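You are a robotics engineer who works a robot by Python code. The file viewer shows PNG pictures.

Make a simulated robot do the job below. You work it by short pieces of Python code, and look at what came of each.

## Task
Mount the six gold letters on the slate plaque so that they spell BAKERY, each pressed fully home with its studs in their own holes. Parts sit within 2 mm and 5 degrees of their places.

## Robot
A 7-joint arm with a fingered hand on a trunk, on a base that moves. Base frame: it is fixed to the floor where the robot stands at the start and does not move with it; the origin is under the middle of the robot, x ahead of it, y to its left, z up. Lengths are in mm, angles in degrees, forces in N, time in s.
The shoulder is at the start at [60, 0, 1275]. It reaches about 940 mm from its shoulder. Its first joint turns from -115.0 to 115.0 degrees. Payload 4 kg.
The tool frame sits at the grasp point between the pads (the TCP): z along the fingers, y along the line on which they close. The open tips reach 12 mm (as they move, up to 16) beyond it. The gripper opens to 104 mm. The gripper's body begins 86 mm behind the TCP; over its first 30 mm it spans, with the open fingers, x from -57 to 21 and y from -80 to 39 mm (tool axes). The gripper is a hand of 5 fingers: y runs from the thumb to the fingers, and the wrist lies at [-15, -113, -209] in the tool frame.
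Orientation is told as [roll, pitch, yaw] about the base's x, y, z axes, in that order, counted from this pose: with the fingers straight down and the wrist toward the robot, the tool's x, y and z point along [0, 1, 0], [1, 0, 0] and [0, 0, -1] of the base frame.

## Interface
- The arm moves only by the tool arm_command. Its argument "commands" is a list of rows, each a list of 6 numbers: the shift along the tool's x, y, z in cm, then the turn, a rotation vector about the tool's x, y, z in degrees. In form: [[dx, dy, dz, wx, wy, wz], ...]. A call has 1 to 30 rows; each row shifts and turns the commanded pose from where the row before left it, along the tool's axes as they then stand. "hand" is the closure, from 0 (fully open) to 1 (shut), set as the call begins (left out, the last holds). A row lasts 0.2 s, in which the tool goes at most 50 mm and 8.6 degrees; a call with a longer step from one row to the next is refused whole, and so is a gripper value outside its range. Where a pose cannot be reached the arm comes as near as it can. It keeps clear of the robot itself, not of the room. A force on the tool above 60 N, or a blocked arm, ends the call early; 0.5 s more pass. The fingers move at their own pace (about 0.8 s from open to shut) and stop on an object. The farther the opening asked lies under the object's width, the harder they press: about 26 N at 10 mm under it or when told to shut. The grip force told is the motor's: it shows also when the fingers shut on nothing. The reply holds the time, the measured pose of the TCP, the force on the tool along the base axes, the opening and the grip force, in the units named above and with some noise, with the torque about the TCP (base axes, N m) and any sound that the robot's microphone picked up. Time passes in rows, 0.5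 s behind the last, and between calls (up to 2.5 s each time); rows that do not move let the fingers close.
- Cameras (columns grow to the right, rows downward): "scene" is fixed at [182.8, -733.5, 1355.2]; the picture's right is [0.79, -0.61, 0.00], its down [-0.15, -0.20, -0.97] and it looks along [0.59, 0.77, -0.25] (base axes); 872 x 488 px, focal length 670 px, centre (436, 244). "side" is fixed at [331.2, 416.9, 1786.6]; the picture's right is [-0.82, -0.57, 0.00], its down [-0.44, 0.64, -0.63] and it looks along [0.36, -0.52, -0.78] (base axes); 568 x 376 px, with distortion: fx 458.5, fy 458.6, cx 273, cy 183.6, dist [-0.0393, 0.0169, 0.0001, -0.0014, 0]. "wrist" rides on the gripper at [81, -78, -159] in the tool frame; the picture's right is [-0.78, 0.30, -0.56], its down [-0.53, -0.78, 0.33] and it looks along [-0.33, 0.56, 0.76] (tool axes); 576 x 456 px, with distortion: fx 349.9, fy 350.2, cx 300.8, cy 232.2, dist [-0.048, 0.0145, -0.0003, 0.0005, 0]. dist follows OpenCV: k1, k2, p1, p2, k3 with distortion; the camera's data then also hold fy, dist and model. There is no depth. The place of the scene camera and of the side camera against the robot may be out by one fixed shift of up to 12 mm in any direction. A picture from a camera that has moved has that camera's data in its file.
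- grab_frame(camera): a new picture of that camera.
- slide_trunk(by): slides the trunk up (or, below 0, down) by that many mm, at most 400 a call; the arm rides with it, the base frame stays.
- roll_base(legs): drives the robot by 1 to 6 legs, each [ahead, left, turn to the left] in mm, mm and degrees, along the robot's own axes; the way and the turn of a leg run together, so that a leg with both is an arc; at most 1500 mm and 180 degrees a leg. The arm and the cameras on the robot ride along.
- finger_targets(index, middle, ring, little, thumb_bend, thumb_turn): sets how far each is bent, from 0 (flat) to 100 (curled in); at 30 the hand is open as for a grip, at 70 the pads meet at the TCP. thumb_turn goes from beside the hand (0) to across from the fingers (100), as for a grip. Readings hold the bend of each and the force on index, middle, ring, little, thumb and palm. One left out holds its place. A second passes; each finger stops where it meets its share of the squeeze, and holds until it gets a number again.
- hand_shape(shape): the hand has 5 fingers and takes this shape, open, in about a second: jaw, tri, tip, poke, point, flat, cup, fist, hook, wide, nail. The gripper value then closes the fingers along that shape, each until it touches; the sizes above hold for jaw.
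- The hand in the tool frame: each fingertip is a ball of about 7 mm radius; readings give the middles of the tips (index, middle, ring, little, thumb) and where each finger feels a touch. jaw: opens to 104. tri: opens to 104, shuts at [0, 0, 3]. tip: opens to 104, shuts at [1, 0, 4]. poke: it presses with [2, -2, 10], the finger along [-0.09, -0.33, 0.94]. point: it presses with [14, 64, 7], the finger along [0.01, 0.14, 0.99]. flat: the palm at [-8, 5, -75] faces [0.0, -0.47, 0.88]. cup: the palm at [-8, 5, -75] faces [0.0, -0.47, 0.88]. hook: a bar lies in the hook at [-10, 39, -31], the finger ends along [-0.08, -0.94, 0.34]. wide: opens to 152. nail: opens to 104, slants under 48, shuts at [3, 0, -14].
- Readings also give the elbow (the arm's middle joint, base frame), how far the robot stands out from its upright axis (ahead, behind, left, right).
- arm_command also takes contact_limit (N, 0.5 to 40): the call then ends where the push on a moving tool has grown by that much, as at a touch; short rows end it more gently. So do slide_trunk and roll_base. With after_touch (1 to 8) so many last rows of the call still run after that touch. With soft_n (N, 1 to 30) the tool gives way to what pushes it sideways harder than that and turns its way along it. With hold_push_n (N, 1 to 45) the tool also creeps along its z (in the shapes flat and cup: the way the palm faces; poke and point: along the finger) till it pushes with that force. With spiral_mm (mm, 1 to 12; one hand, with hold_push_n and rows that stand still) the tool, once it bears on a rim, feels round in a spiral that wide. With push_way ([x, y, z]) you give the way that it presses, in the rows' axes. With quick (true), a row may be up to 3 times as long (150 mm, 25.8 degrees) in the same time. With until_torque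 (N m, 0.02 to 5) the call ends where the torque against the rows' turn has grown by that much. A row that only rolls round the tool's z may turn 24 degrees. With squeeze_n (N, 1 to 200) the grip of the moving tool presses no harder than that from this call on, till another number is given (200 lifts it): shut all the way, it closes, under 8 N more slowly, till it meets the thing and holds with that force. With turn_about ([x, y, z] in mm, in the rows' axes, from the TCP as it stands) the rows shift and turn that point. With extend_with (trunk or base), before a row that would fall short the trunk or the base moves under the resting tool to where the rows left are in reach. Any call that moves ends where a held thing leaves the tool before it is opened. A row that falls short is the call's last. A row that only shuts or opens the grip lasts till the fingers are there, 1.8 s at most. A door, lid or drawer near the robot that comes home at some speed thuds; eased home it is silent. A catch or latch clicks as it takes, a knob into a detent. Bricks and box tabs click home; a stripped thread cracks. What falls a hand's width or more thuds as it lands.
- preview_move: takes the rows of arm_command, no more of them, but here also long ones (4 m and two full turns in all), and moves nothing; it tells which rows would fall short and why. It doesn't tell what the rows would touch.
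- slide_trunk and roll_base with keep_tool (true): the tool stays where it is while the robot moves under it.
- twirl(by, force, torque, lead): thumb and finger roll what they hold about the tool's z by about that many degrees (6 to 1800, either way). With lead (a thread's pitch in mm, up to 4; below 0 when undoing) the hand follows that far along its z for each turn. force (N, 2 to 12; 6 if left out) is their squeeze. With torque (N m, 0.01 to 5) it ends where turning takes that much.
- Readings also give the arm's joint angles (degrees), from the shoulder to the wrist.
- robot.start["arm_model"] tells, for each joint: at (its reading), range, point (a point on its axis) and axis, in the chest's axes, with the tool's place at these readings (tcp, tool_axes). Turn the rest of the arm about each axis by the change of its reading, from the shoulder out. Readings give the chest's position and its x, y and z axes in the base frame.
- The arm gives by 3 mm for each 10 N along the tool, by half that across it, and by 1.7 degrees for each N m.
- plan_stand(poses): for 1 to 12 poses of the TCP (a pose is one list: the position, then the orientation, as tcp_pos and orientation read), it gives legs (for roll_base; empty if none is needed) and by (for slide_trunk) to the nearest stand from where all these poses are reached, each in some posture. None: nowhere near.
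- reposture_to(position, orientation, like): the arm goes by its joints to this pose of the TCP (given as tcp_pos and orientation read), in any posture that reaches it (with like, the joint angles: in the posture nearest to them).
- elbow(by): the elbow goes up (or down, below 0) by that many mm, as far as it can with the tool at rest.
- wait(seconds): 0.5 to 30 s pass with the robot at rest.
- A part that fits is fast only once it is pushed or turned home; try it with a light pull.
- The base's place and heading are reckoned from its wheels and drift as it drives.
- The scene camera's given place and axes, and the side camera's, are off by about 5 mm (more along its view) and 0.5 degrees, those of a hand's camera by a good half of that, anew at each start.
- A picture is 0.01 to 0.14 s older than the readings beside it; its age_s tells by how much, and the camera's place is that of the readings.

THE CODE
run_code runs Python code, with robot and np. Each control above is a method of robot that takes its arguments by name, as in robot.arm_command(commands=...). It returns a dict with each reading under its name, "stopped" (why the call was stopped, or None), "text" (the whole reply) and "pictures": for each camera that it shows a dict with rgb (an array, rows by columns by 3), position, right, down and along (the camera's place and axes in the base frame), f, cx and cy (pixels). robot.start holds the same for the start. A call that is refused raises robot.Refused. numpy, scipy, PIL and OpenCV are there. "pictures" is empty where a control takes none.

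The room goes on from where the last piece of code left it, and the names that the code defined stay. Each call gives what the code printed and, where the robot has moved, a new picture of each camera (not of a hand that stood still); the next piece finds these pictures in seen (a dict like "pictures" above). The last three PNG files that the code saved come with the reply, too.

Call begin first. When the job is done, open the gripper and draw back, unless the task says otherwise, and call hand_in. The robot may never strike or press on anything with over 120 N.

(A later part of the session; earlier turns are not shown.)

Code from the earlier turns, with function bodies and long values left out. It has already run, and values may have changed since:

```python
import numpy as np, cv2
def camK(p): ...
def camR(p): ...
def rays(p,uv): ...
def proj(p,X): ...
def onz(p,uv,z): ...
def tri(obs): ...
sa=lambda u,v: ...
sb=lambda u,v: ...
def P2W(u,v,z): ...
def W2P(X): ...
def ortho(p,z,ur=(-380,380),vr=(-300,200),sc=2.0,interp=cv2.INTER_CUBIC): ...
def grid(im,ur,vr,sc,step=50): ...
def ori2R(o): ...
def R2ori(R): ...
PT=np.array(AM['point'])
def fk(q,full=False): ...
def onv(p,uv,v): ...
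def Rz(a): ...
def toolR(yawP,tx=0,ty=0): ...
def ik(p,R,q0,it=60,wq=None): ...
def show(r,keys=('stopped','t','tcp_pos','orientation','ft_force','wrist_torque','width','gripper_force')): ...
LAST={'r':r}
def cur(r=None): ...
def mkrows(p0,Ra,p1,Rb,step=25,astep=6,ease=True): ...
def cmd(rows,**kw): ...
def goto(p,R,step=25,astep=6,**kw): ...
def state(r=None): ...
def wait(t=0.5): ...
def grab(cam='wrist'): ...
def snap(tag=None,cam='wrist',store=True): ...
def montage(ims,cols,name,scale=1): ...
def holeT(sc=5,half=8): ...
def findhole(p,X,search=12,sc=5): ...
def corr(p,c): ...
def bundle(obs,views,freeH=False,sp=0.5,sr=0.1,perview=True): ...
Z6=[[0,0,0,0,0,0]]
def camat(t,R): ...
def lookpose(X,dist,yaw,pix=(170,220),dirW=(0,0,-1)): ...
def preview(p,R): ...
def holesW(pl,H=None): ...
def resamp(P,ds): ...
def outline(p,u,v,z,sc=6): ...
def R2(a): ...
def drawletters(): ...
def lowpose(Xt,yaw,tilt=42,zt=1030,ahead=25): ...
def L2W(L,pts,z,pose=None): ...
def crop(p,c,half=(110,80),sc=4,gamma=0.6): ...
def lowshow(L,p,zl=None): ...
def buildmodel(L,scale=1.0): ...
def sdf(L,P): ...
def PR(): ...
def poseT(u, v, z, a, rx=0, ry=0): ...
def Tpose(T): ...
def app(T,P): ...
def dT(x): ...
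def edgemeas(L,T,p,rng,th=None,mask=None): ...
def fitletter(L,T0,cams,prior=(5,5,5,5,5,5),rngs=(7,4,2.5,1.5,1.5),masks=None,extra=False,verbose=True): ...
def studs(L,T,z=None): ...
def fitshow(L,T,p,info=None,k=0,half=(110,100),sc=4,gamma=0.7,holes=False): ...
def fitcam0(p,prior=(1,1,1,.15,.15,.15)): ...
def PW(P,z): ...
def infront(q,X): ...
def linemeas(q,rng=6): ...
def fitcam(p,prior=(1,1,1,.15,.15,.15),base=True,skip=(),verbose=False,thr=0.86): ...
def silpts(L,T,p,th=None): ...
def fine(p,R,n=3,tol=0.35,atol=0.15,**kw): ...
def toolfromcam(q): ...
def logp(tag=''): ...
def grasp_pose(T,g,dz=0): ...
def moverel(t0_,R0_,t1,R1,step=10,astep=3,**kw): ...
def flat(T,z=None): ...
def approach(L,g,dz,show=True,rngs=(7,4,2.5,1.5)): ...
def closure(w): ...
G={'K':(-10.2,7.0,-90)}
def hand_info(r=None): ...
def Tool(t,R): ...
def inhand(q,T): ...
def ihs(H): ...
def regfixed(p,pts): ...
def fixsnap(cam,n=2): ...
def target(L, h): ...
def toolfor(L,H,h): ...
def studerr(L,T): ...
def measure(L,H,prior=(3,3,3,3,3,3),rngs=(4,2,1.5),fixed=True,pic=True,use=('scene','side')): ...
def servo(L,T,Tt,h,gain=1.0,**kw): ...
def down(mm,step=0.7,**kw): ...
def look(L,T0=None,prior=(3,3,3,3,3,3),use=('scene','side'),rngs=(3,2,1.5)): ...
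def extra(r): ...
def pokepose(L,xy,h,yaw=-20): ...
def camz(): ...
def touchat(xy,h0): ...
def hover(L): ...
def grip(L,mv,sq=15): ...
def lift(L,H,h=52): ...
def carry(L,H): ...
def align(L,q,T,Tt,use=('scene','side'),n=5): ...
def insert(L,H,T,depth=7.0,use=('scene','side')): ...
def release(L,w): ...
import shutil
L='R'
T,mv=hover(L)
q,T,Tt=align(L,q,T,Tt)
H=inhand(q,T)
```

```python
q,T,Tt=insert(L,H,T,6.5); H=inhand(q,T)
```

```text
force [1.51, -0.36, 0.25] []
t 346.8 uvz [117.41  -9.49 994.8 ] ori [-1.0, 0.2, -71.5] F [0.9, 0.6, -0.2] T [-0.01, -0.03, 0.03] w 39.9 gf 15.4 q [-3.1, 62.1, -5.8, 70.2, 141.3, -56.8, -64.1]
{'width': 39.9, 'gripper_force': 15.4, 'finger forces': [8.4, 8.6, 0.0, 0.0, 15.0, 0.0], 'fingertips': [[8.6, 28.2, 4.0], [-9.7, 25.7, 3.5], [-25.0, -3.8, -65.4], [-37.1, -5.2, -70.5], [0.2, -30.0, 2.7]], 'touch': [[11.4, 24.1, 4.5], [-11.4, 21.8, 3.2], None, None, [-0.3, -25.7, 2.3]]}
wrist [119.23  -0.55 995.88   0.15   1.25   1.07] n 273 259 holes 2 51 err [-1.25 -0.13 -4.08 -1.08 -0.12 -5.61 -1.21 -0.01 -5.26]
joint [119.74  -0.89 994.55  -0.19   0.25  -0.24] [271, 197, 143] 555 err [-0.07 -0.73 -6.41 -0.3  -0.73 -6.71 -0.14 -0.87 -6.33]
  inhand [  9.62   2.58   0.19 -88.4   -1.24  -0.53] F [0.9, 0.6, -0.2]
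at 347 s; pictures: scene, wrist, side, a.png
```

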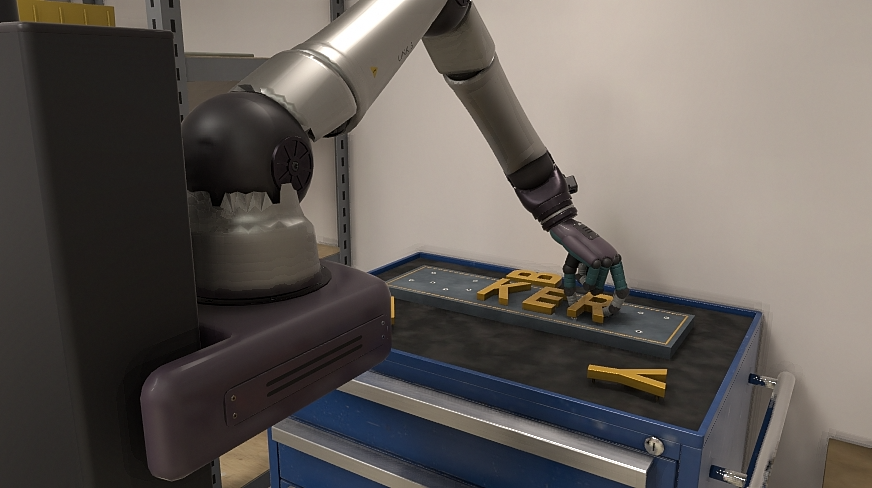

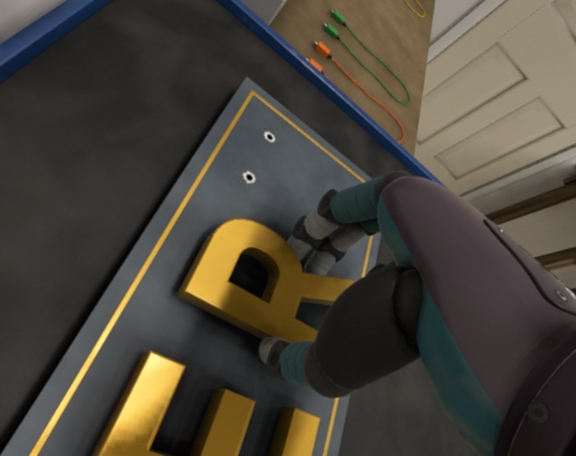

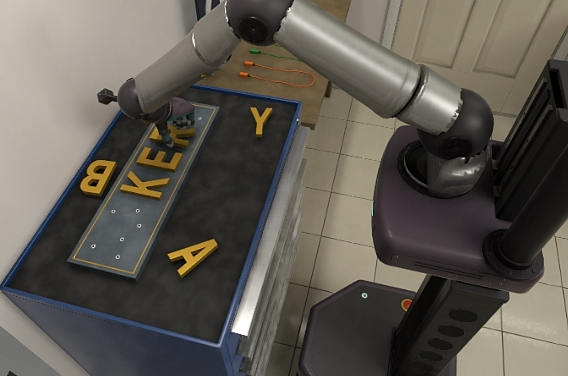

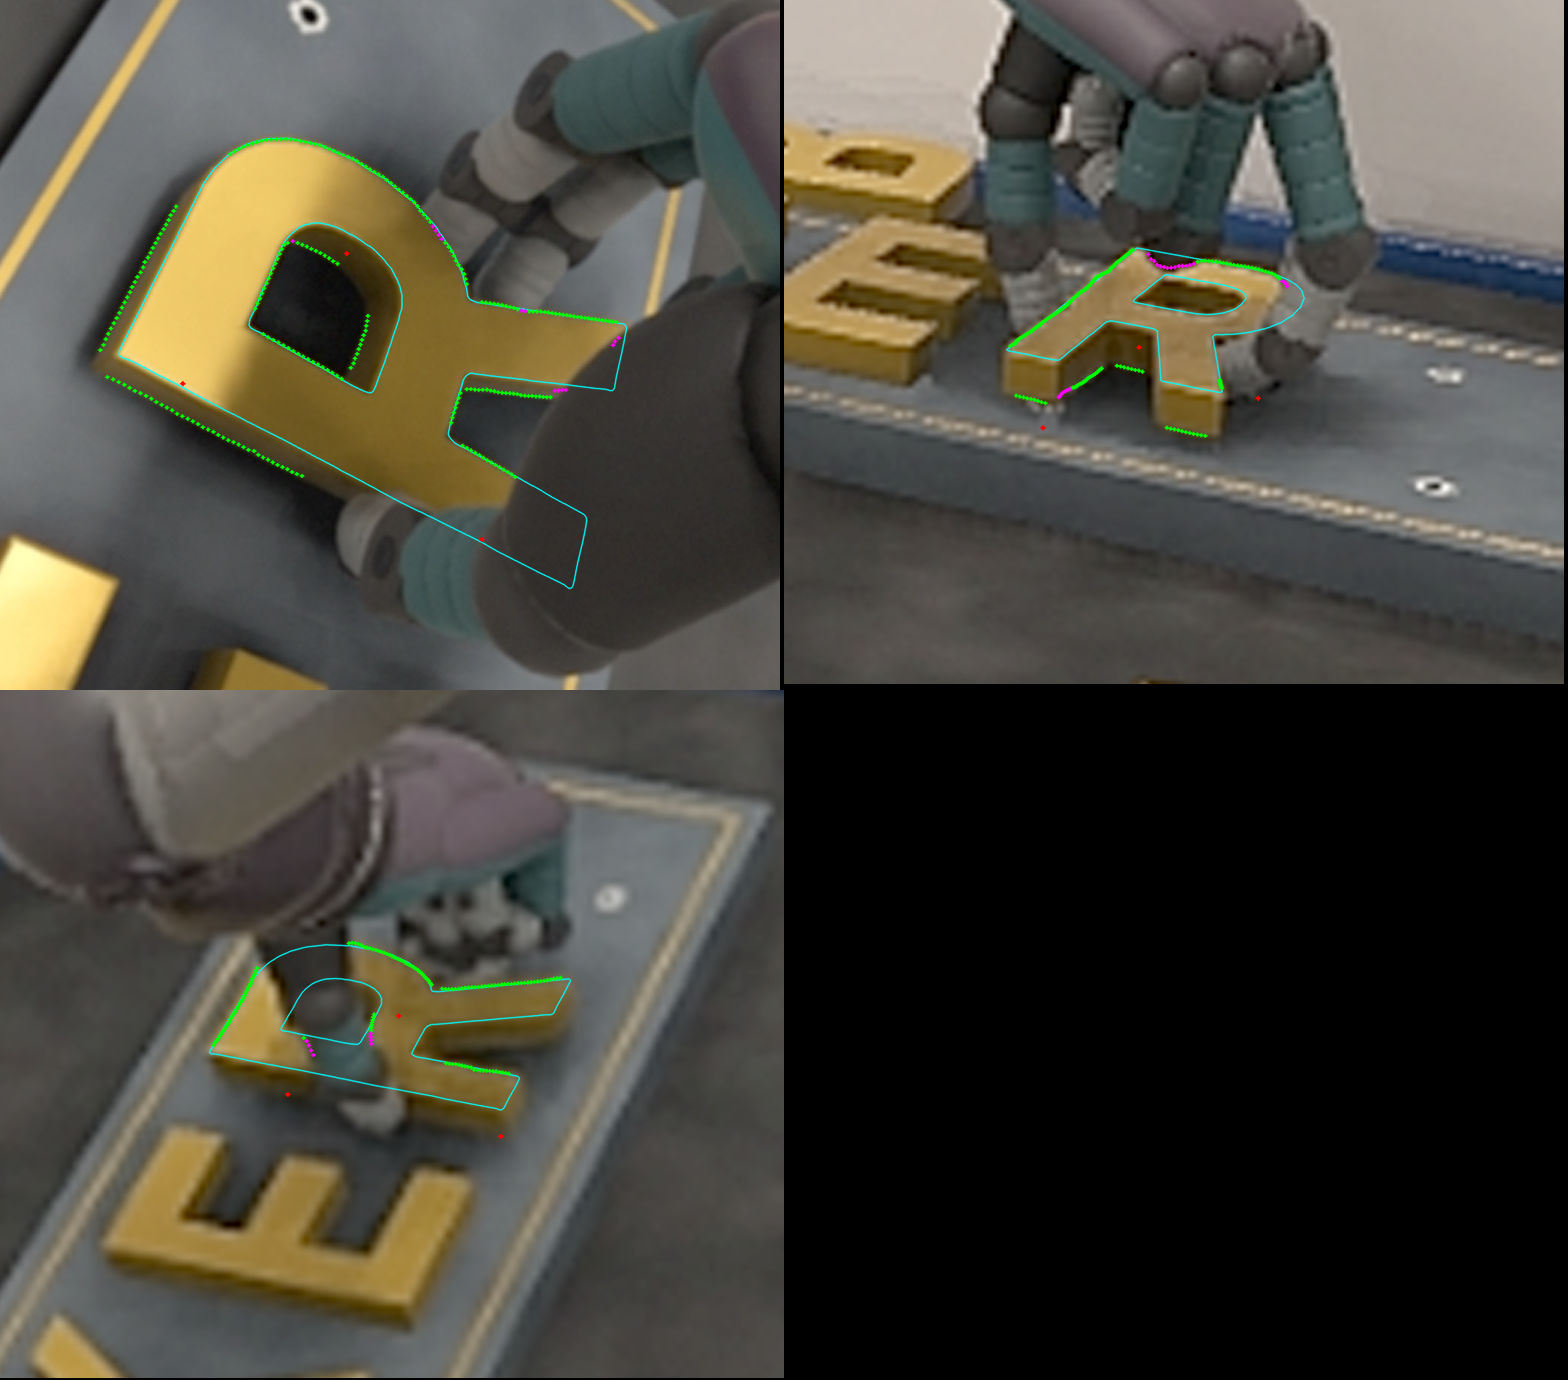

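```python
down(0.8); q,T=release(L,55)
goto(cur()[0]+[0,0,25],cur()[1]); goto(P2W(170,-120,1060),toolR(0))
C=np.array(LAST['r']['chest position']); Rc=np.array(LAST['r']['chest axes']).T
Rc=Rz(LAST['r']['robot x, y, heading'][2]); SH=C+Rc@PT[1]; print('shoulder',W2P(SH),SH[2])
for nm,u,v,yw in [('Y',200,-13,90),('Y',200,-13,85),('Y',200,-13,95),('A',-120,-10,90),('B',-200,2,-90),('Bpick',-41,122,4)]:
    t=P2W(u,v,992); R=toolR(yw); w=t+R@[-15,-113,-209]; print(nm,yw,np.linalg.norm(w-SH).round(),preview(t,R).split('\n')[0])
```

```text
{'width': 55.7, 'gripper_force': 0.1, 'finger forces': [0.0, 0.0, 0.0, 0.0, 0.0, 0.0], 'fingertips': [[9.0, 35.2, 3.2], [-7.0, 35.1, 4.0], [-25.4, -6.5, -55.7], [-35.4, -8.2, -61.9], [0.0, -36.3, 3.0]]}
[]
t 351.4 uvz [ 118.74   -9.34 1026.3 ] ori [-1.0, 0.2, -71.6] F [-0.6, -0.3, -1.6] T [0.02, -0.02, 0.01] w 55.7 gf 0.0 q [-2.5, 58.7, -4.8, 70.7, 141.3, -59.3, -65.9]
R wrist [119.4   -0.49 991.7    0.09   0.74   0.97] n 254 254 holes 2 53 err [-1.02 -0.24 -8.57 -0.91 -0.24 -9.48 -0.99 -0.17 -9.51]
R joint [119.67  -0.66 990.71  -0.11  -0.27  -0.27] [254, 242, 160] 624 err [ -0.17  -0.73 -10.53  -0.31  -0.73 -10.2   -0.21  -0.81 -10.25]
shoulder [   0.79 -587.84] 1275.1
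Y 90 671.0 every row is in reach
Y 85 663.0 every row is in reach
Y 95 679.0 every row is in reach
A 90 598.0 every row is in reach
B -90 659.0 every row is in reach
Bpick 4 603.0 every row is in reach
at 356 s; pictures: scene, wrist, side, a.png
```

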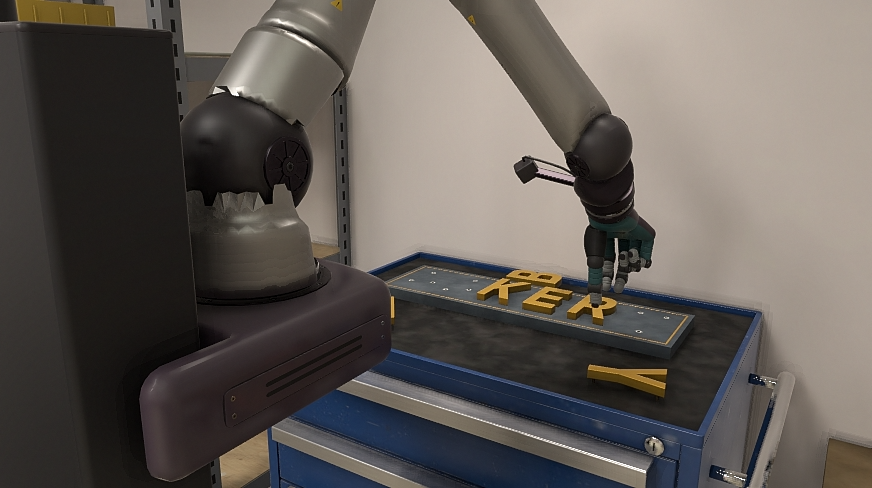

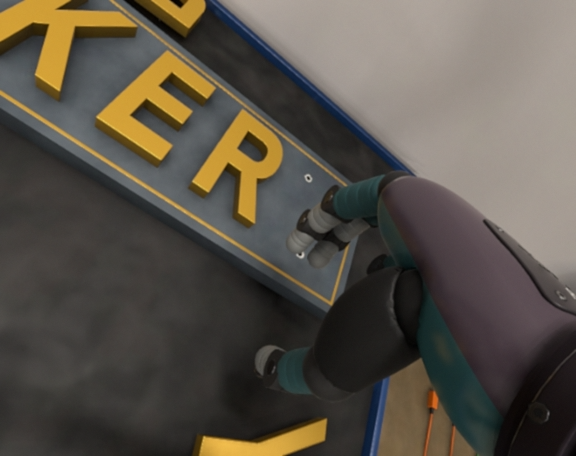

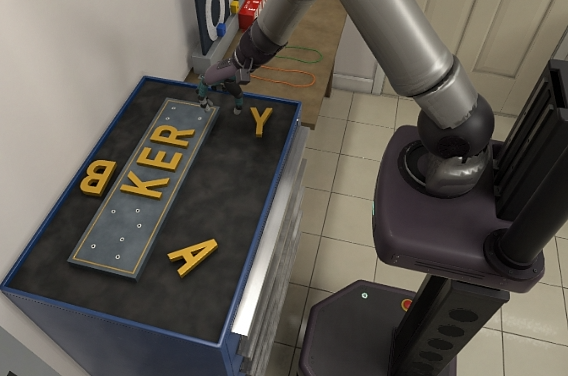

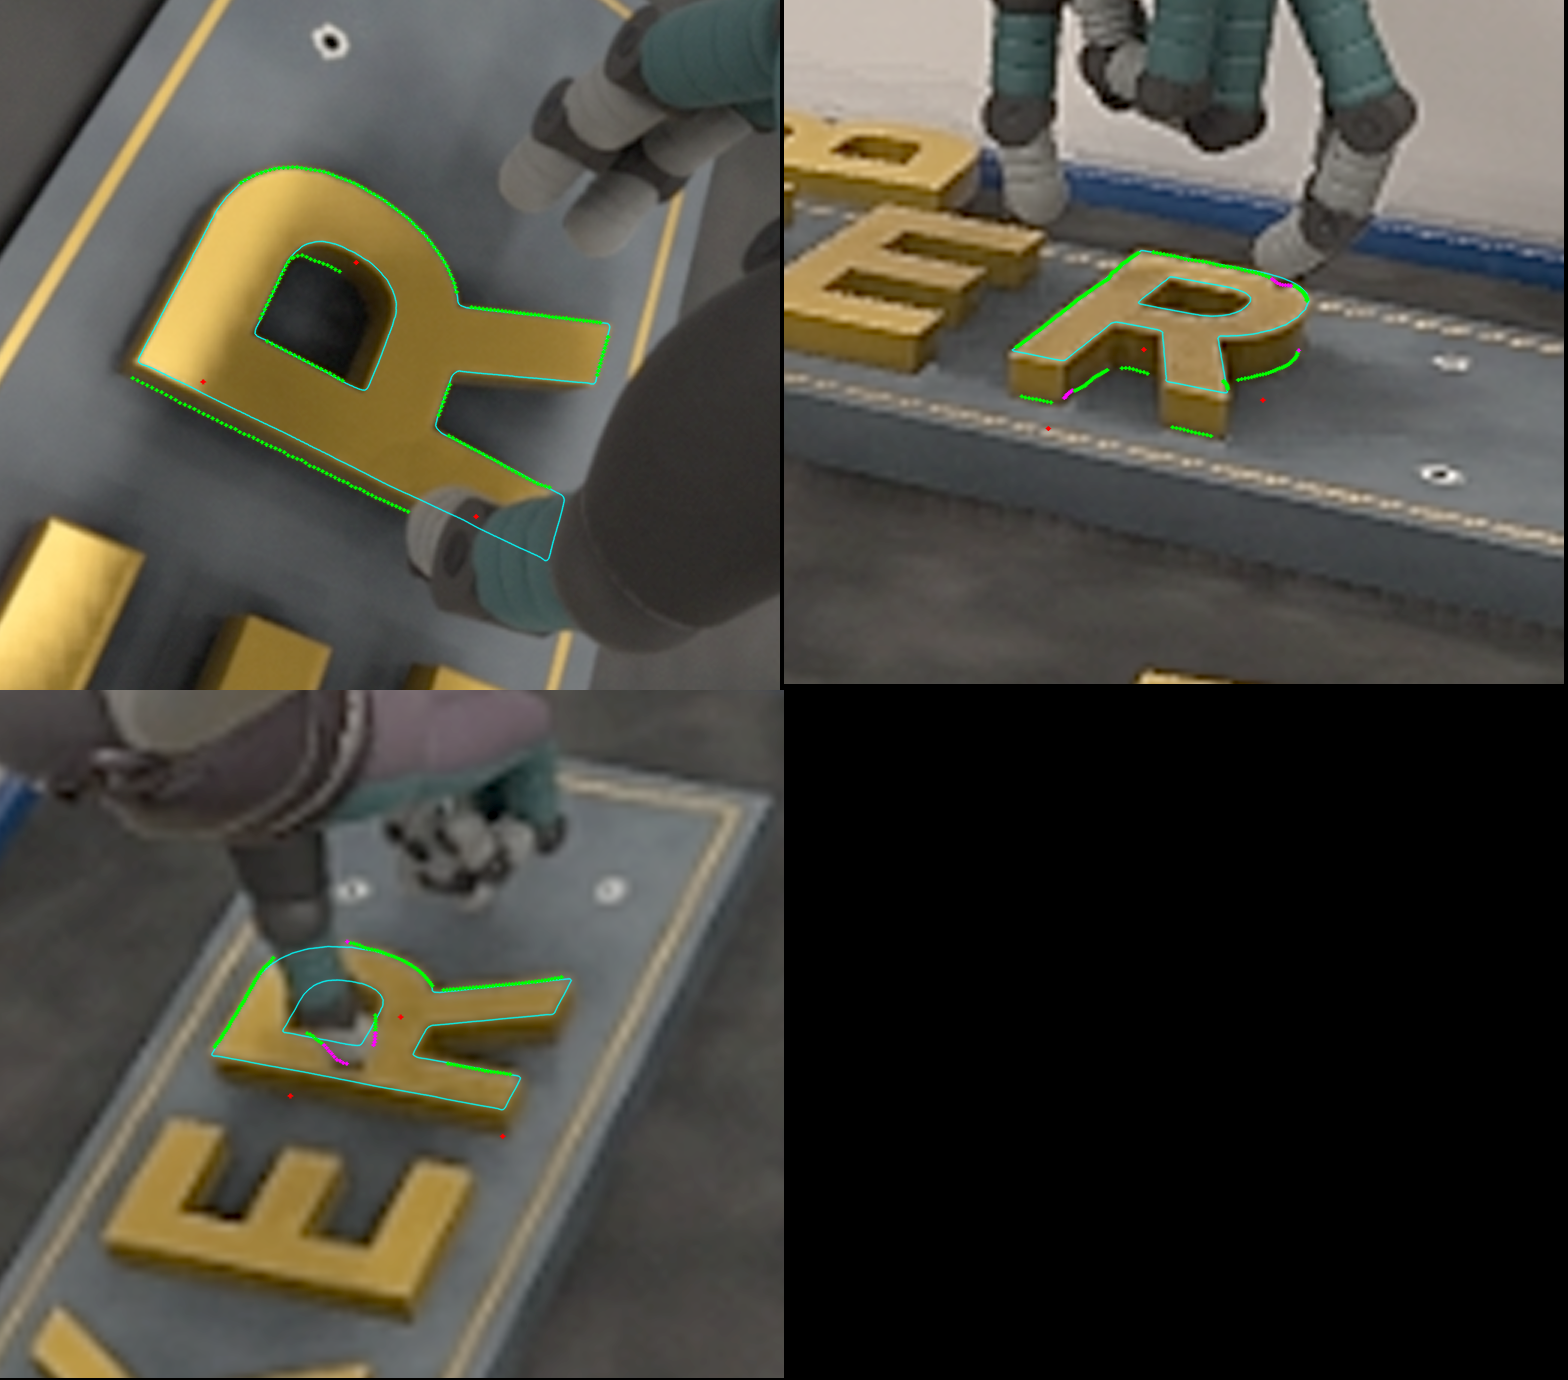

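```python
G['Y']=(-0.3,-11.0,90,36)
L='Y'; T,mv=hover(L)
```

```text
every row is in reach
t 359.3 uvz [ 219.68 -195.08 1014.4 ] ori [0.1, 0.0, 32.2] F [0.2, -0.5, 0.2] T [0.03, -0.04, 0.0] w 34.9 gf 0.1 q [15.6, 46.6, -31.8, 112.9, 98.3, 48.1, -132.5]
elbow [  68.74 -344.67] 1516.4
Y pose [ 228.36 -191.11  980.81  -77.83    0.41    0.17] n 142 133 rms 0.13 bias/th/sc [ 0.48  0.   -0.  ] sg [0.33 0.36 0.84 0.2  0.2  0.09]
shift [ 0.72  0.88 21.27] [-0.09  0.06 -0.19]
Y pose [ 229.08 -191.38  981.75  -77.79    0.42    0.19] n 124 117 rms 0.13 bias/th/sc [0.49 0.   0.  ] sg [0.26 0.22 0.63 0.2  0.2  0.11]
shift [-1.52 -0.43 13.57] [ 0.01 -0.09 -0.3 ]
t 361.3 uvz [ 217.29 -194.62  993.2 ] ori [0.1, 0.0, 32.2] F [0.5, -0.4, 0.1] T [-0.01, 0.02, 0.0] w 34.9 gf 0.0 q [16.4, 49.7, -30.2, 112.4, 102.0, 48.0, -136.0]
{'width': 34.9, 'gripper_force': 0.0, 'finger forces': [0.1, 0.0, 0.0, 0.0, 0.1, 0.0], 'fingertips': [[9.2, 25.4, 4.1], [-7.2, 25.1, 4.0], [-24.5, -6.5, -55.2], [-35.4, -8.2, -61.9], [1.2, -26.3, 3.1]]}
at 361 s; pictures: scene, wrist, side, a.png
```

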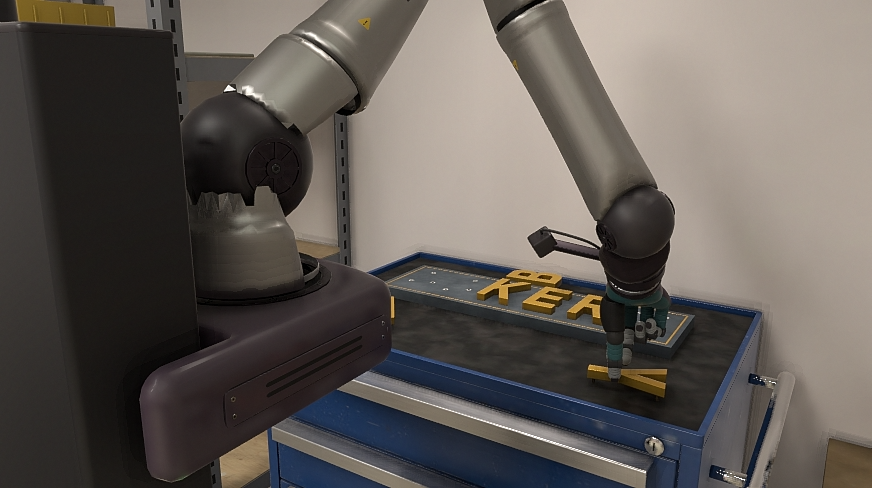

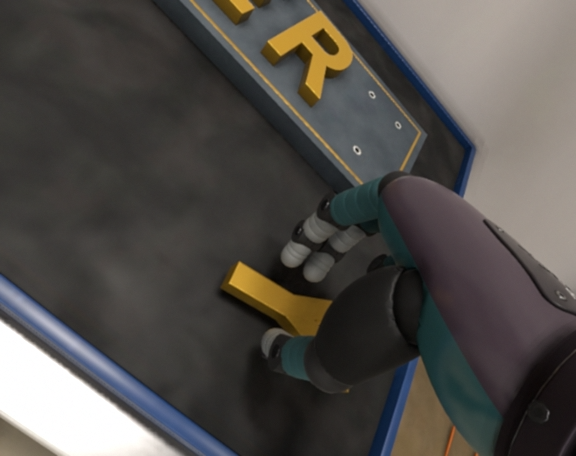

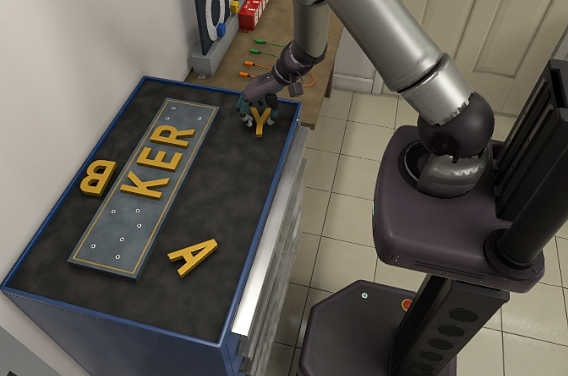

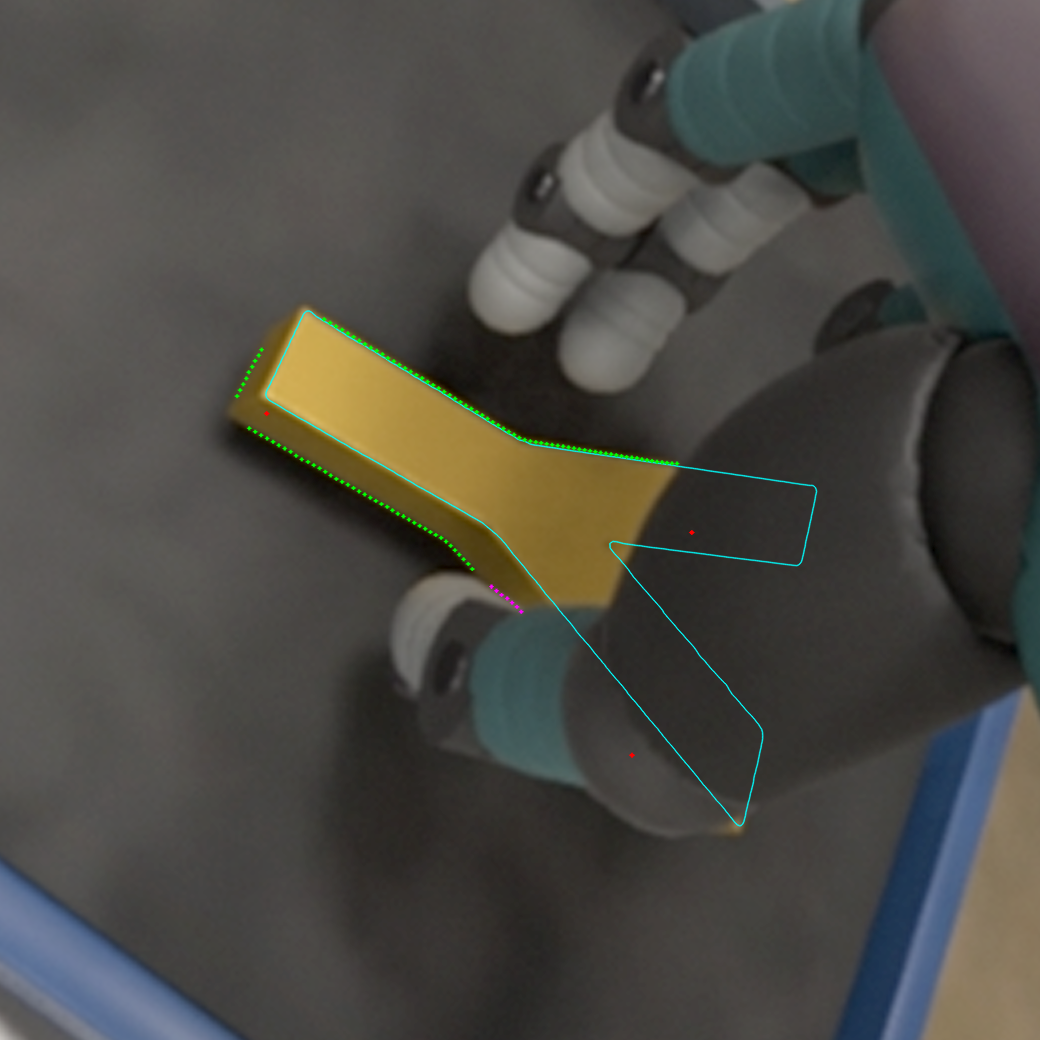

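```python
H=grip(L,mv,sq=12)
q,T,Tt=measure(L,H)
```

```text
Y pose [ 229.31 -192.41  980.35  -77.76    0.45    0.26] n 126 125 rms 0.13 bias/th/sc [ 0.49  0.   -0.  ] sg [0.2  0.16 0.4  0.19 0.2  0.11]
shift [ 0.56  0.74 -0.48] [-0.12 -0.06  0.09]
t 363.5 uvz [ 219.62 -194.95  979.5 ] ori [0.0, 0.1, 32.7] F [0.1, 0.9, -0.3] T [0.04, -0.01, 0.03] w 34.9 gf 0.0 q [17.3, 52.0, -29.5, 111.5, 103.4, 48.5, -137.9]
{'width': 11.4, 'gripper_force': 5.8, 'finger forces': [3.4, 2.8, 0.1, 0.1, 6.3, 0.0], 'fingertips': [[9.5, 11.0, 4.1], [-9.3, 13.7, 3.1], [-25.1, -4.6, -65.5], [-36.6, -6.2, -71.6], [0.2, -13.4, 2.8]], 'touch': [[9.1, 6.1, 4.3], [-11.2, 7.8, 4.9], None, None, [0.7, -9.1, 2.9]]}
Y pose [ 230.48 -195.46  980.83  -78.27   -1.35    1.55] n 114 110 rms 0.22 bias/th/sc [ 0.21  0.   -0.  ] sg [0.43 0.3  0.86 0.52 0.94 0.3 ]
{'width': 10.1, 'gripper_force': 12.0, 'finger forces': [6.1, 5.0, 0.0, 0.0, 11.7, 0.0], 'fingertips': [[9.3, 11.4, 3.7], [-8.5, 13.6, 3.7], [-24.8, -4.3, -65.7], [-36.6, -6.2, -71.6], [0.2, -13.4, 2.8]], 'touch': [[8.9, 5.0, 4.0], [-9.9, 8.5, 3.9], None, None, [0.1, -8.0, 3.2]]}
Y pose [ 230.31 -195.    981.5   -77.06   -2.22    1.03] n 113 110 rms 0.23 bias/th/sc [ 0.18  0.   -0.  ] sg [0.5  0.36 0.94 0.55 0.98 0.34]
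inhand [-10.85  -2.35  -2.82  90.62  -1.42   1.83]
wrist [ 229.86 -194.42  982.02  -77.03   -2.31    0.99] n 113 111 holes 1 12 err [  83.96 -206.87  -20.7    52.95 -245.82  -19.29   -9.49 -164.26  -17.93]
joint [ 229.88 -194.22  981.59  -77.6    -2.04   -0.17] [112, 176, 94] 368 err [  84.72 -206.89  -20.29   53.31 -245.93  -18.88   -9.12 -163.59  -19.21]
  inhand [-10.89  -2.14  -2.35  90.    -0.22   1.96] F [0.1, 0.2, -0.1]
at 367 s; pictures: scene, wrist, side, a.png
```

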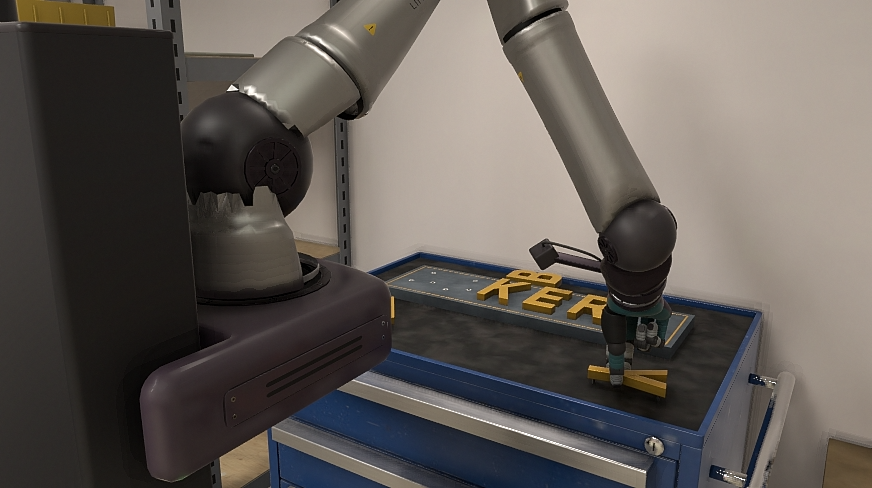

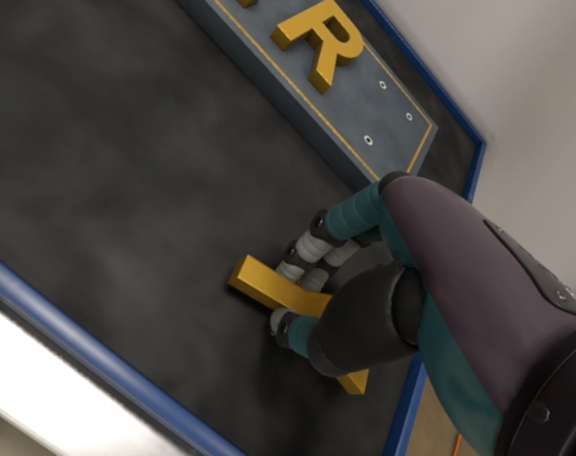

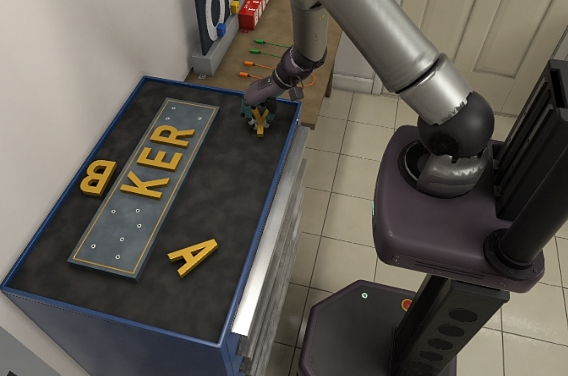

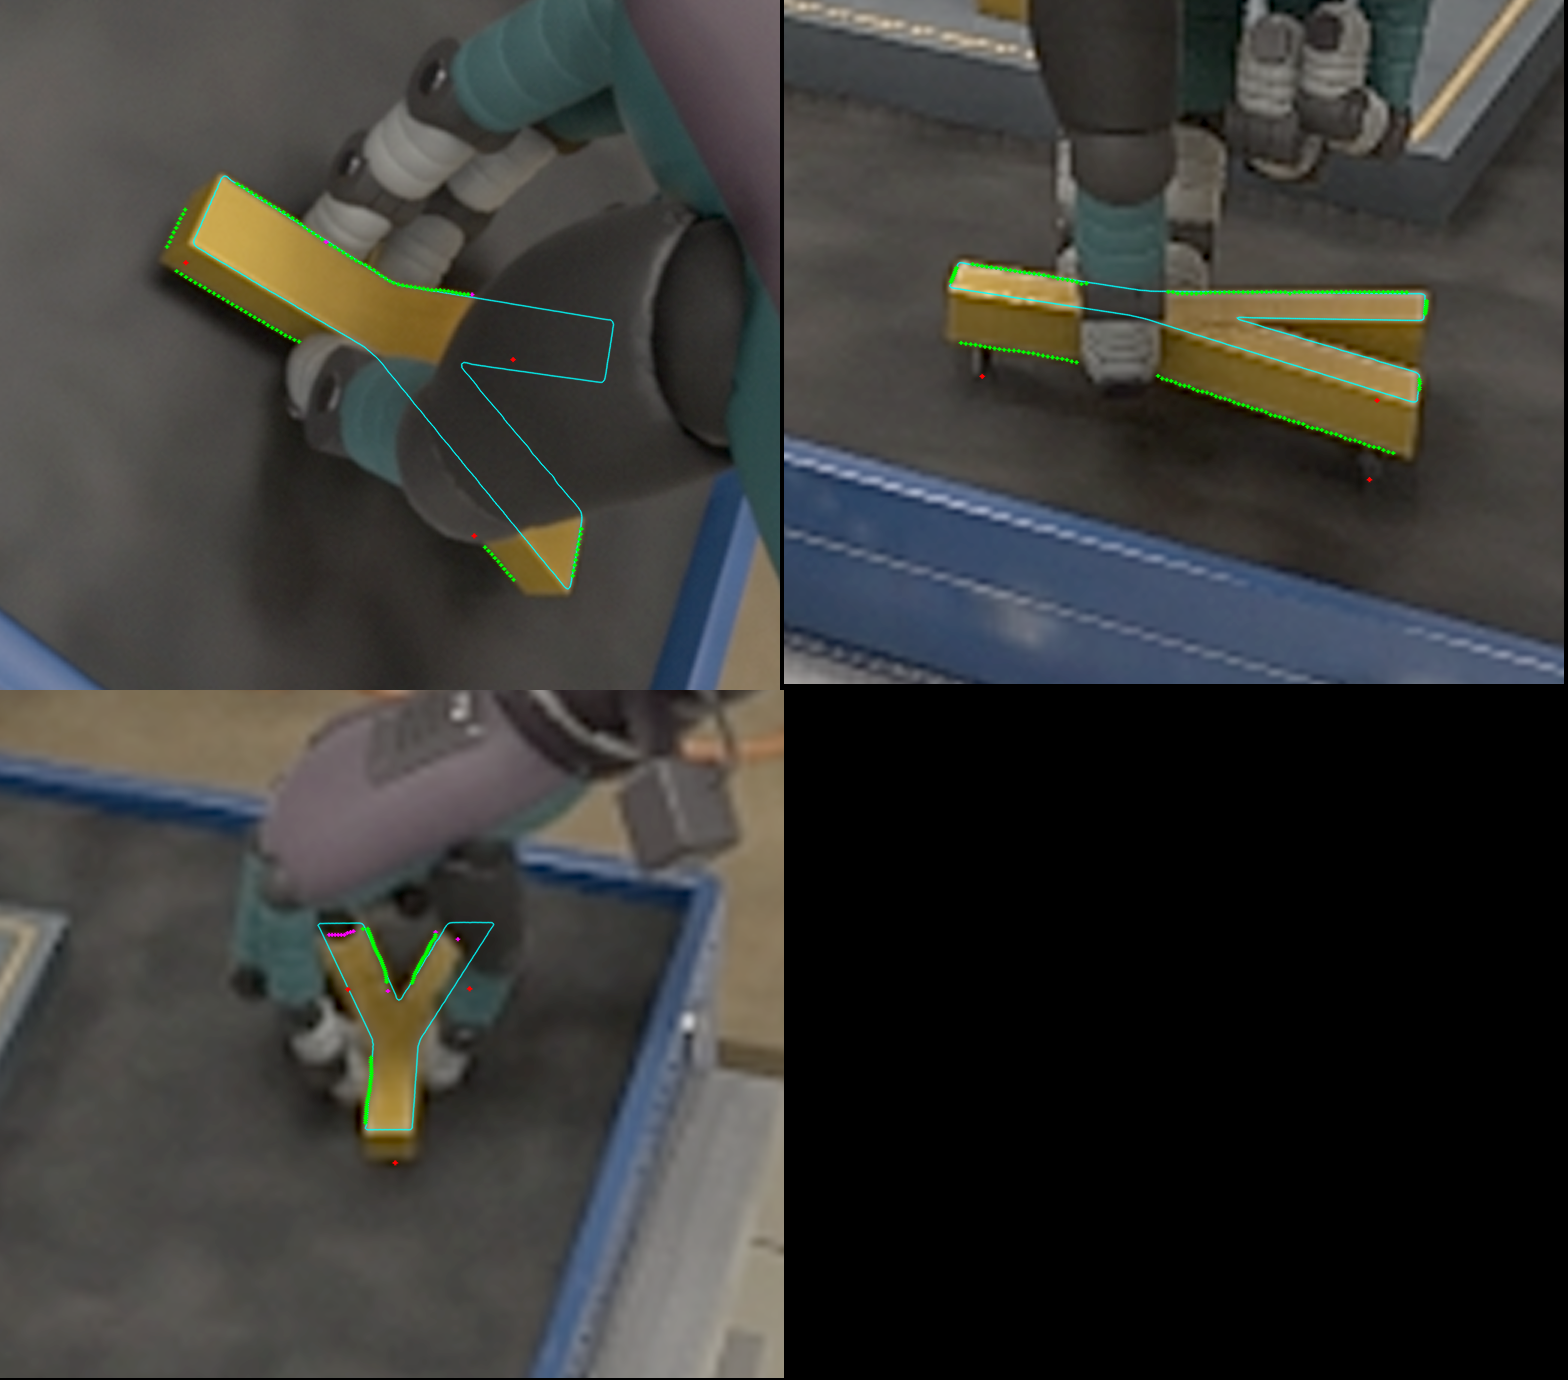

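```python
H=inhand(q,T)
cmd([[0,0,-0.3,0,0,0]]*4); wait(1); q,T,Tt=measure(L,H); H=inhand(q,T); hand_info()
wait(2); q,T,Tt=measure(L,H); H=inhand(q,T); hand_info()
```

```text
wrist [ 229.84 -194.38  993.4   -77.59   -2.54    1.37] n 115 112 holes 2 8 err [  84.06 -207.27   -9.65   52.67 -246.3    -8.12   -9.74 -163.92   -6.25]
joint [ 229.94 -194.    992.58  -78.07   -2.25    0.39] [115, 176, 96] 375 err [  84.78 -207.05   -9.73   53.06 -246.16   -8.25   -9.35 -163.12   -7.81]
  inhand [-11.11  -2.13  -1.81  89.53  -0.84   1.93] F [-0.5, 0.4, -0.4]
{'width': 10.2, 'gripper_force': 12.1, 'finger forces': [6.2, 5.2, 0.0, 0.1, 11.8, 0.0], 'fingertips': [[9.3, 11.4, 3.7], [-8.5, 13.6, 3.7], [-24.8, -4.3, -65.7], [-36.6, -6.2, -71.6], [0.2, -13.4, 2.8]], 'touch': [[9.9, 6.3, 4.4], [-10.2, 7.8, 4.6], None, None, [-0.1, -9.1, 3.7]]}
wrist [ 229.84 -194.5   993.31  -77.6    -2.4     1.34] n 113 112 holes 1 6 err [  84.08 -207.34   -9.65   52.68 -246.38   -8.22   -9.72 -163.99   -6.39]
joint [ 229.93 -194.15  992.59  -78.07   -2.33    0.42] [113, 176, 98] 377 err [  84.76 -207.23   -9.78   53.04 -246.34   -8.25   -9.36 -163.3    -7.77]
  inhand [-11.09  -2.15  -1.87  89.53  -0.89   2.04] F [-0.3, -0.2, -0.1]
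{'width': 10.2, 'gripper_force': 11.9, 'finger forces': [6.2, 5.1, 0.0, 0.0, 11.8, 0.1], 'fingertips': [[9.3, 11.4, 3.7], [-8.5, 13.6, 3.7], [-24.8, -4.3, -65.7], [-36.6, -6.2, -71.6], [0.2, -13.4, 2.8]], 'touch': [[8.6, 5.7, 4.0], [-9.6, 7.4, 4.1], None, None, [-0.2, -7.9, 2.9]]}
at 372 s; pictures: scene, wrist, side, a.png
```

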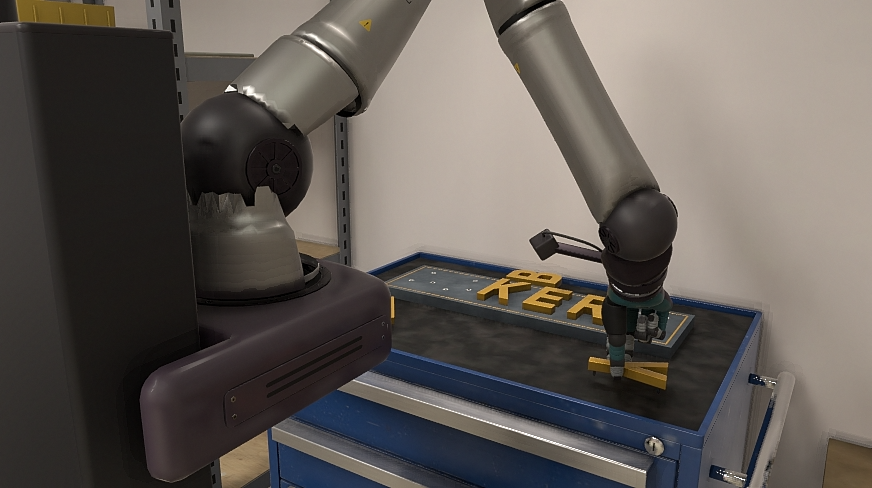

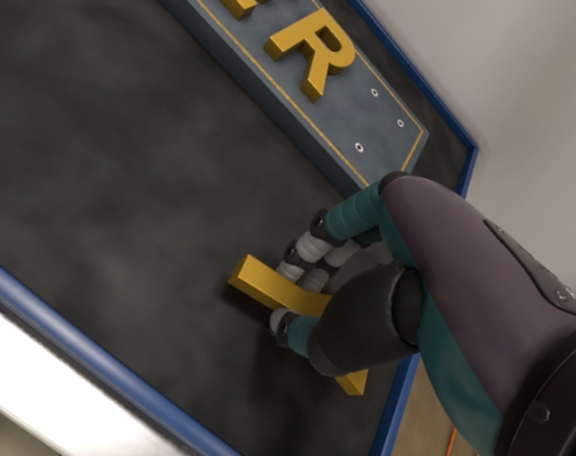

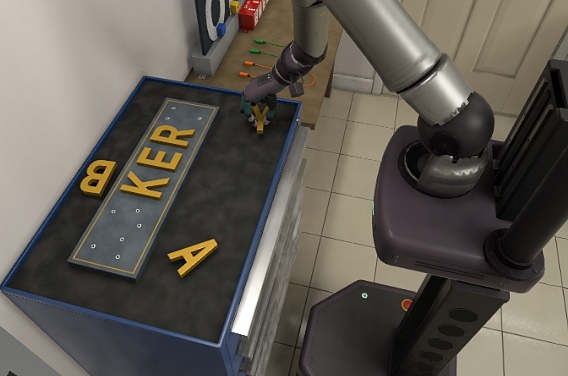

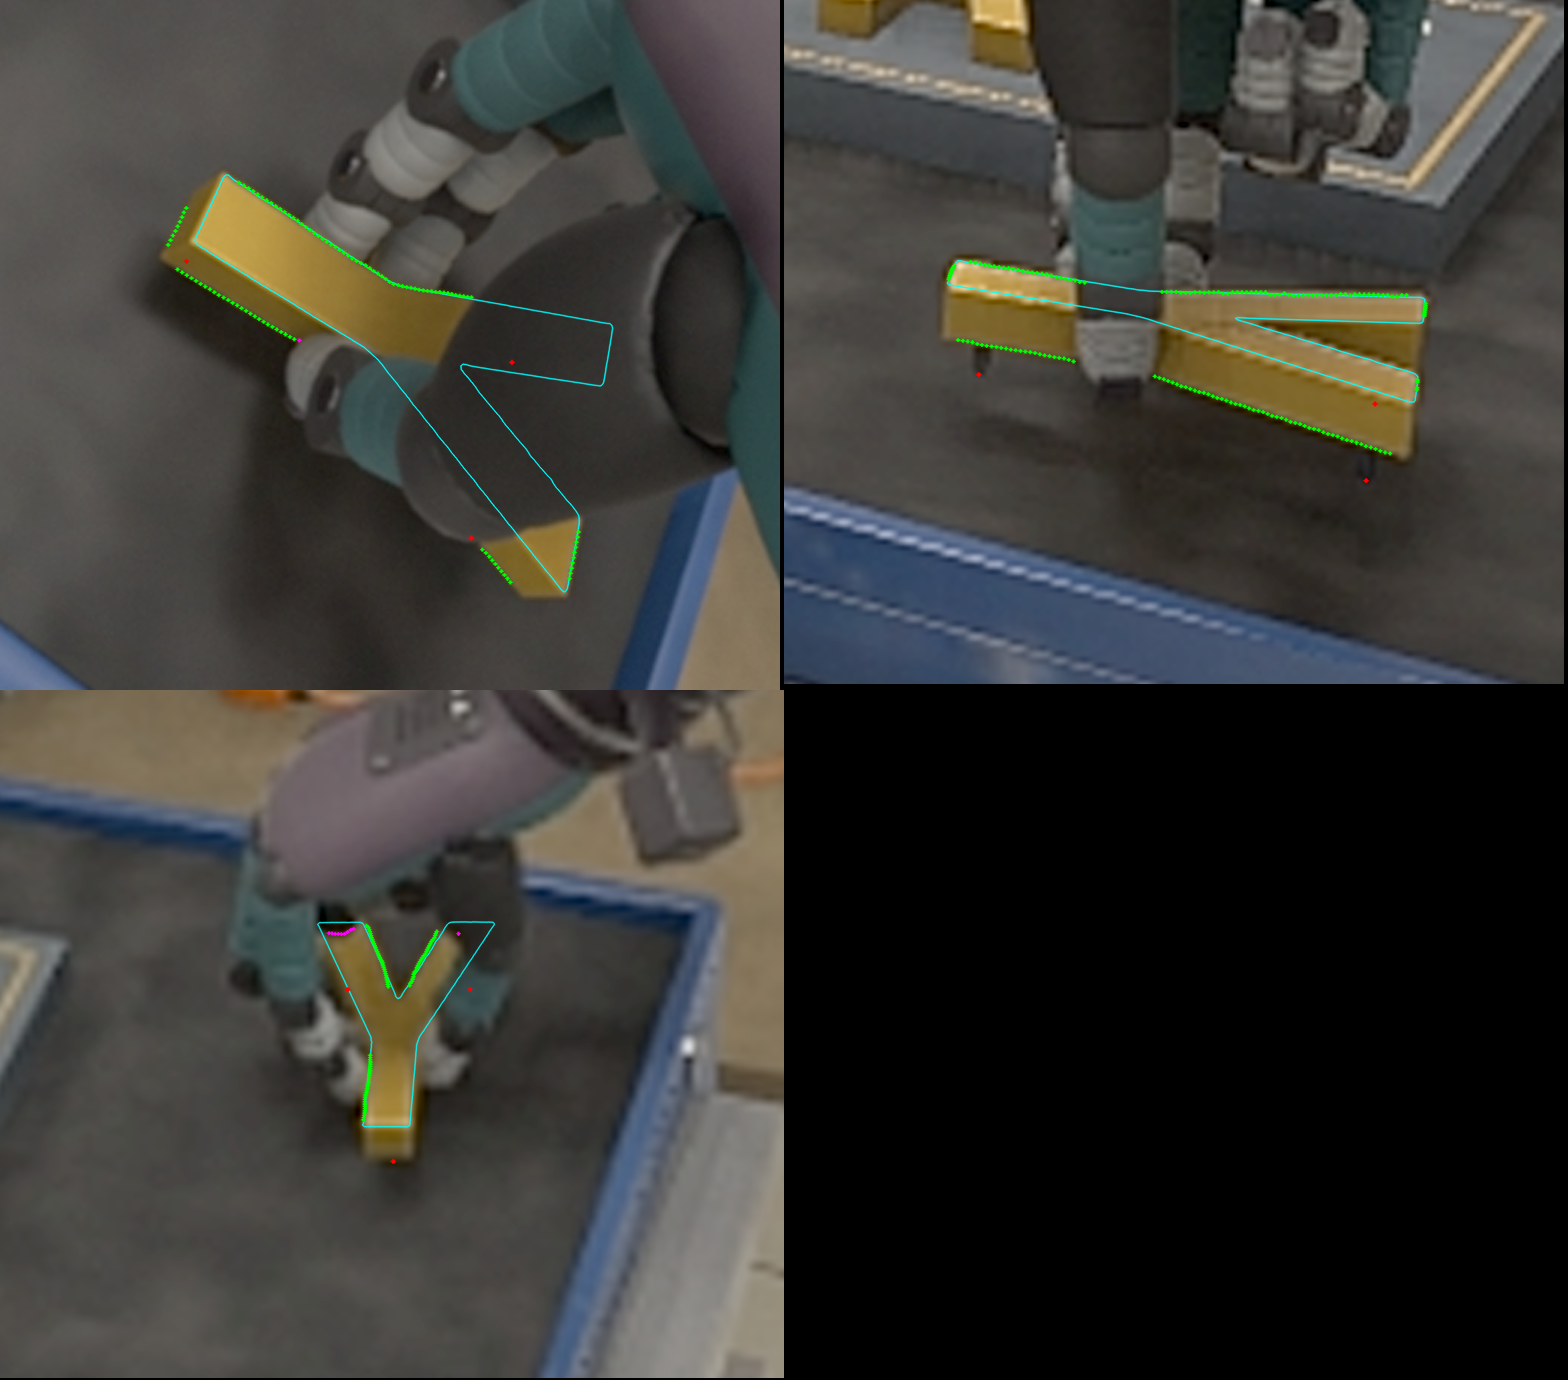

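```python
down(-45,step=8)
res_=carry(L,H)
if res_:
    q,T,Tt=align(L,*res_); H=inhand(q,T)
```

```text
every row is in reach
t 379.6 uvz [ 198.67   -9.1  1018.1 ] ori [-1.0, -1.9, 110.8] F [-0.7, -1.3, -1.7] T [0.0, 0.03, 0.0] w 9.2 gf 12.3 q [21.2, 79.6, -25.4, 32.6, 57.7, 94.7, -130.5]
{'width': 9.2, 'gripper_force': 12.3, 'finger forces': [6.0, 5.5, 0.0, 0.1, 11.4, 0.1], 'fingertips': [[9.8, 10.0, 3.8], [-9.0, 13.5, 4.1], [-24.8, -4.3, -65.7], [-36.6, -6.2, -71.6], [0.8, -13.7, 3.1]], 'touch': [[8.5, 6.6, 3.5], [-11.1, 8.4, 3.8], None, None, [-0.2, -8.7, 2.5]]}
elbow [ 127.15 -268.16] 1338.6
wrist [ 198.8     3.29 1018.76   -1.83    1.22    0.25] n 114 111 holes 1 87 err [ 0.    4.37 18.71 -0.02  3.09 18.51 -2.57  3.79 16.92]
joint [ 199.53    3.03 1019.87   -1.      0.17    2.56] [115, 154, 76] 302 err [-0.73  3.43 19.87 -0.78  2.74 18.08 -2.15  3.1  18.8 ]
  inhand [-11.64  -2.68  -1.11  88.46  -0.88  -0.66] F [-0.7, -1.3, -1.7]
wrist [ 199.45    0.3  1006.27   -0.22    0.26   -1.49] n 115 114 holes 0 94 err [ 0.18  0.48  4.94  0.17  0.32  5.98 -0.13  0.4   5.09]
joint [ 200.03    0.17 1007.14    0.05    0.27    1.08] [114, 150, 72] 302 err [-0.42  0.25  6.71 -0.42  0.28  5.95 -0.36  0.27  5.96]
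  inhand [-11.57  -2.94  -1.49  88.47  -0.56  -1.82] F [-0.1, 0.8, -0.2]
wrist [ 198.98   -0.48 1003.91   -0.08    0.09   -2.49] n 115 114 holes 0 91 err [ 0.01 -0.42  2.13 -0.02 -0.47  3.87 -0.12 -0.44  2.87]
joint [ 199.45   -0.58 1004.54   -0.01    0.46    0.08] [114, 156, 73] 303 err [-0.58 -0.4   3.9  -0.58 -0.41  3.84 -0.59 -0.4   3.22]
  inhand [-11.58  -2.85  -1.37  88.42  -0.48  -1.23] F [0.0, 0.6, -0.3]
wrist [ 198.83    0.29 1002.91   -0.04   -0.34   -2.62] n 115 114 holes 0 92 err [-0.12  0.17  0.78 -0.16  0.15  2.61 -0.2   0.16  2.16]
joint [ 199.3     0.18 1003.58    0.04    0.01   -0.12] [114, 158, 73] 310 err [-0.69  0.17  2.54 -0.69  0.2   2.62 -0.63  0.18  2.58]
  inhand [-11.57  -2.86  -1.4   88.43  -0.45  -1.35] F [-0.1, -0.5, 0.1]
wrist [ 200.41   -0.2  1002.8    -0.09   -0.38   -2.81] n 115 114 holes 0 92 err [ 1.58 -0.32  0.58  1.53 -0.38  2.54  1.42 -0.35  2.08]
joint [ 200.8    -0.31 1003.38   -0.03   -0.11   -0.78] [114, 151, 74] 307 err [ 1.12 -0.34  2.04  1.12 -0.36  2.58  1.07 -0.35  2.46]
  inhand [-11.57  -2.74  -1.25  88.39  -0.57  -0.59] F [-0.3, -1.3, -0.5]
wrist [ 199.5     0.61 1002.59    1.36   -1.47   -3.36] n 114 114 holes 0 91 err [-0.1  -0.47 -0.61 -0.18  0.51  1.71  1.7   0.07  2.71]
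joint [ 200.07    0.57 1003.29    1.3    -0.48    1.03] [112, 154, 72] 293 err [-1.23 -0.08  2.34 -1.24  0.83  1.61  0.59  0.4   2.61]
  inhand [-11.84  -2.34  -1.07  89.7   -1.09  -2.24] F [-0.7, 0.3, -0.4]
wrist [ 198.98   -0.78 1002.43    1.13   -1.36   -3.69] n 114 113 holes 0 92 err [-0.32 -1.73 -0.8  -0.41 -0.91  1.76  1.15 -1.28  2.48]
joint [ 199.45   -0.9  1003.12    1.17   -1.08   -1.37] [113, 153, 71] 314 err [-0.82 -1.74  0.89 -0.84 -0.92  1.83  0.78 -1.3   2.9 ]
  inhand [-11.82  -2.03  -1.03  90.24  -2.06  -0.14] F [-0.1, -0.6, 0.1]
at 384 s; pictures: scene, wrist, side, a.png
```

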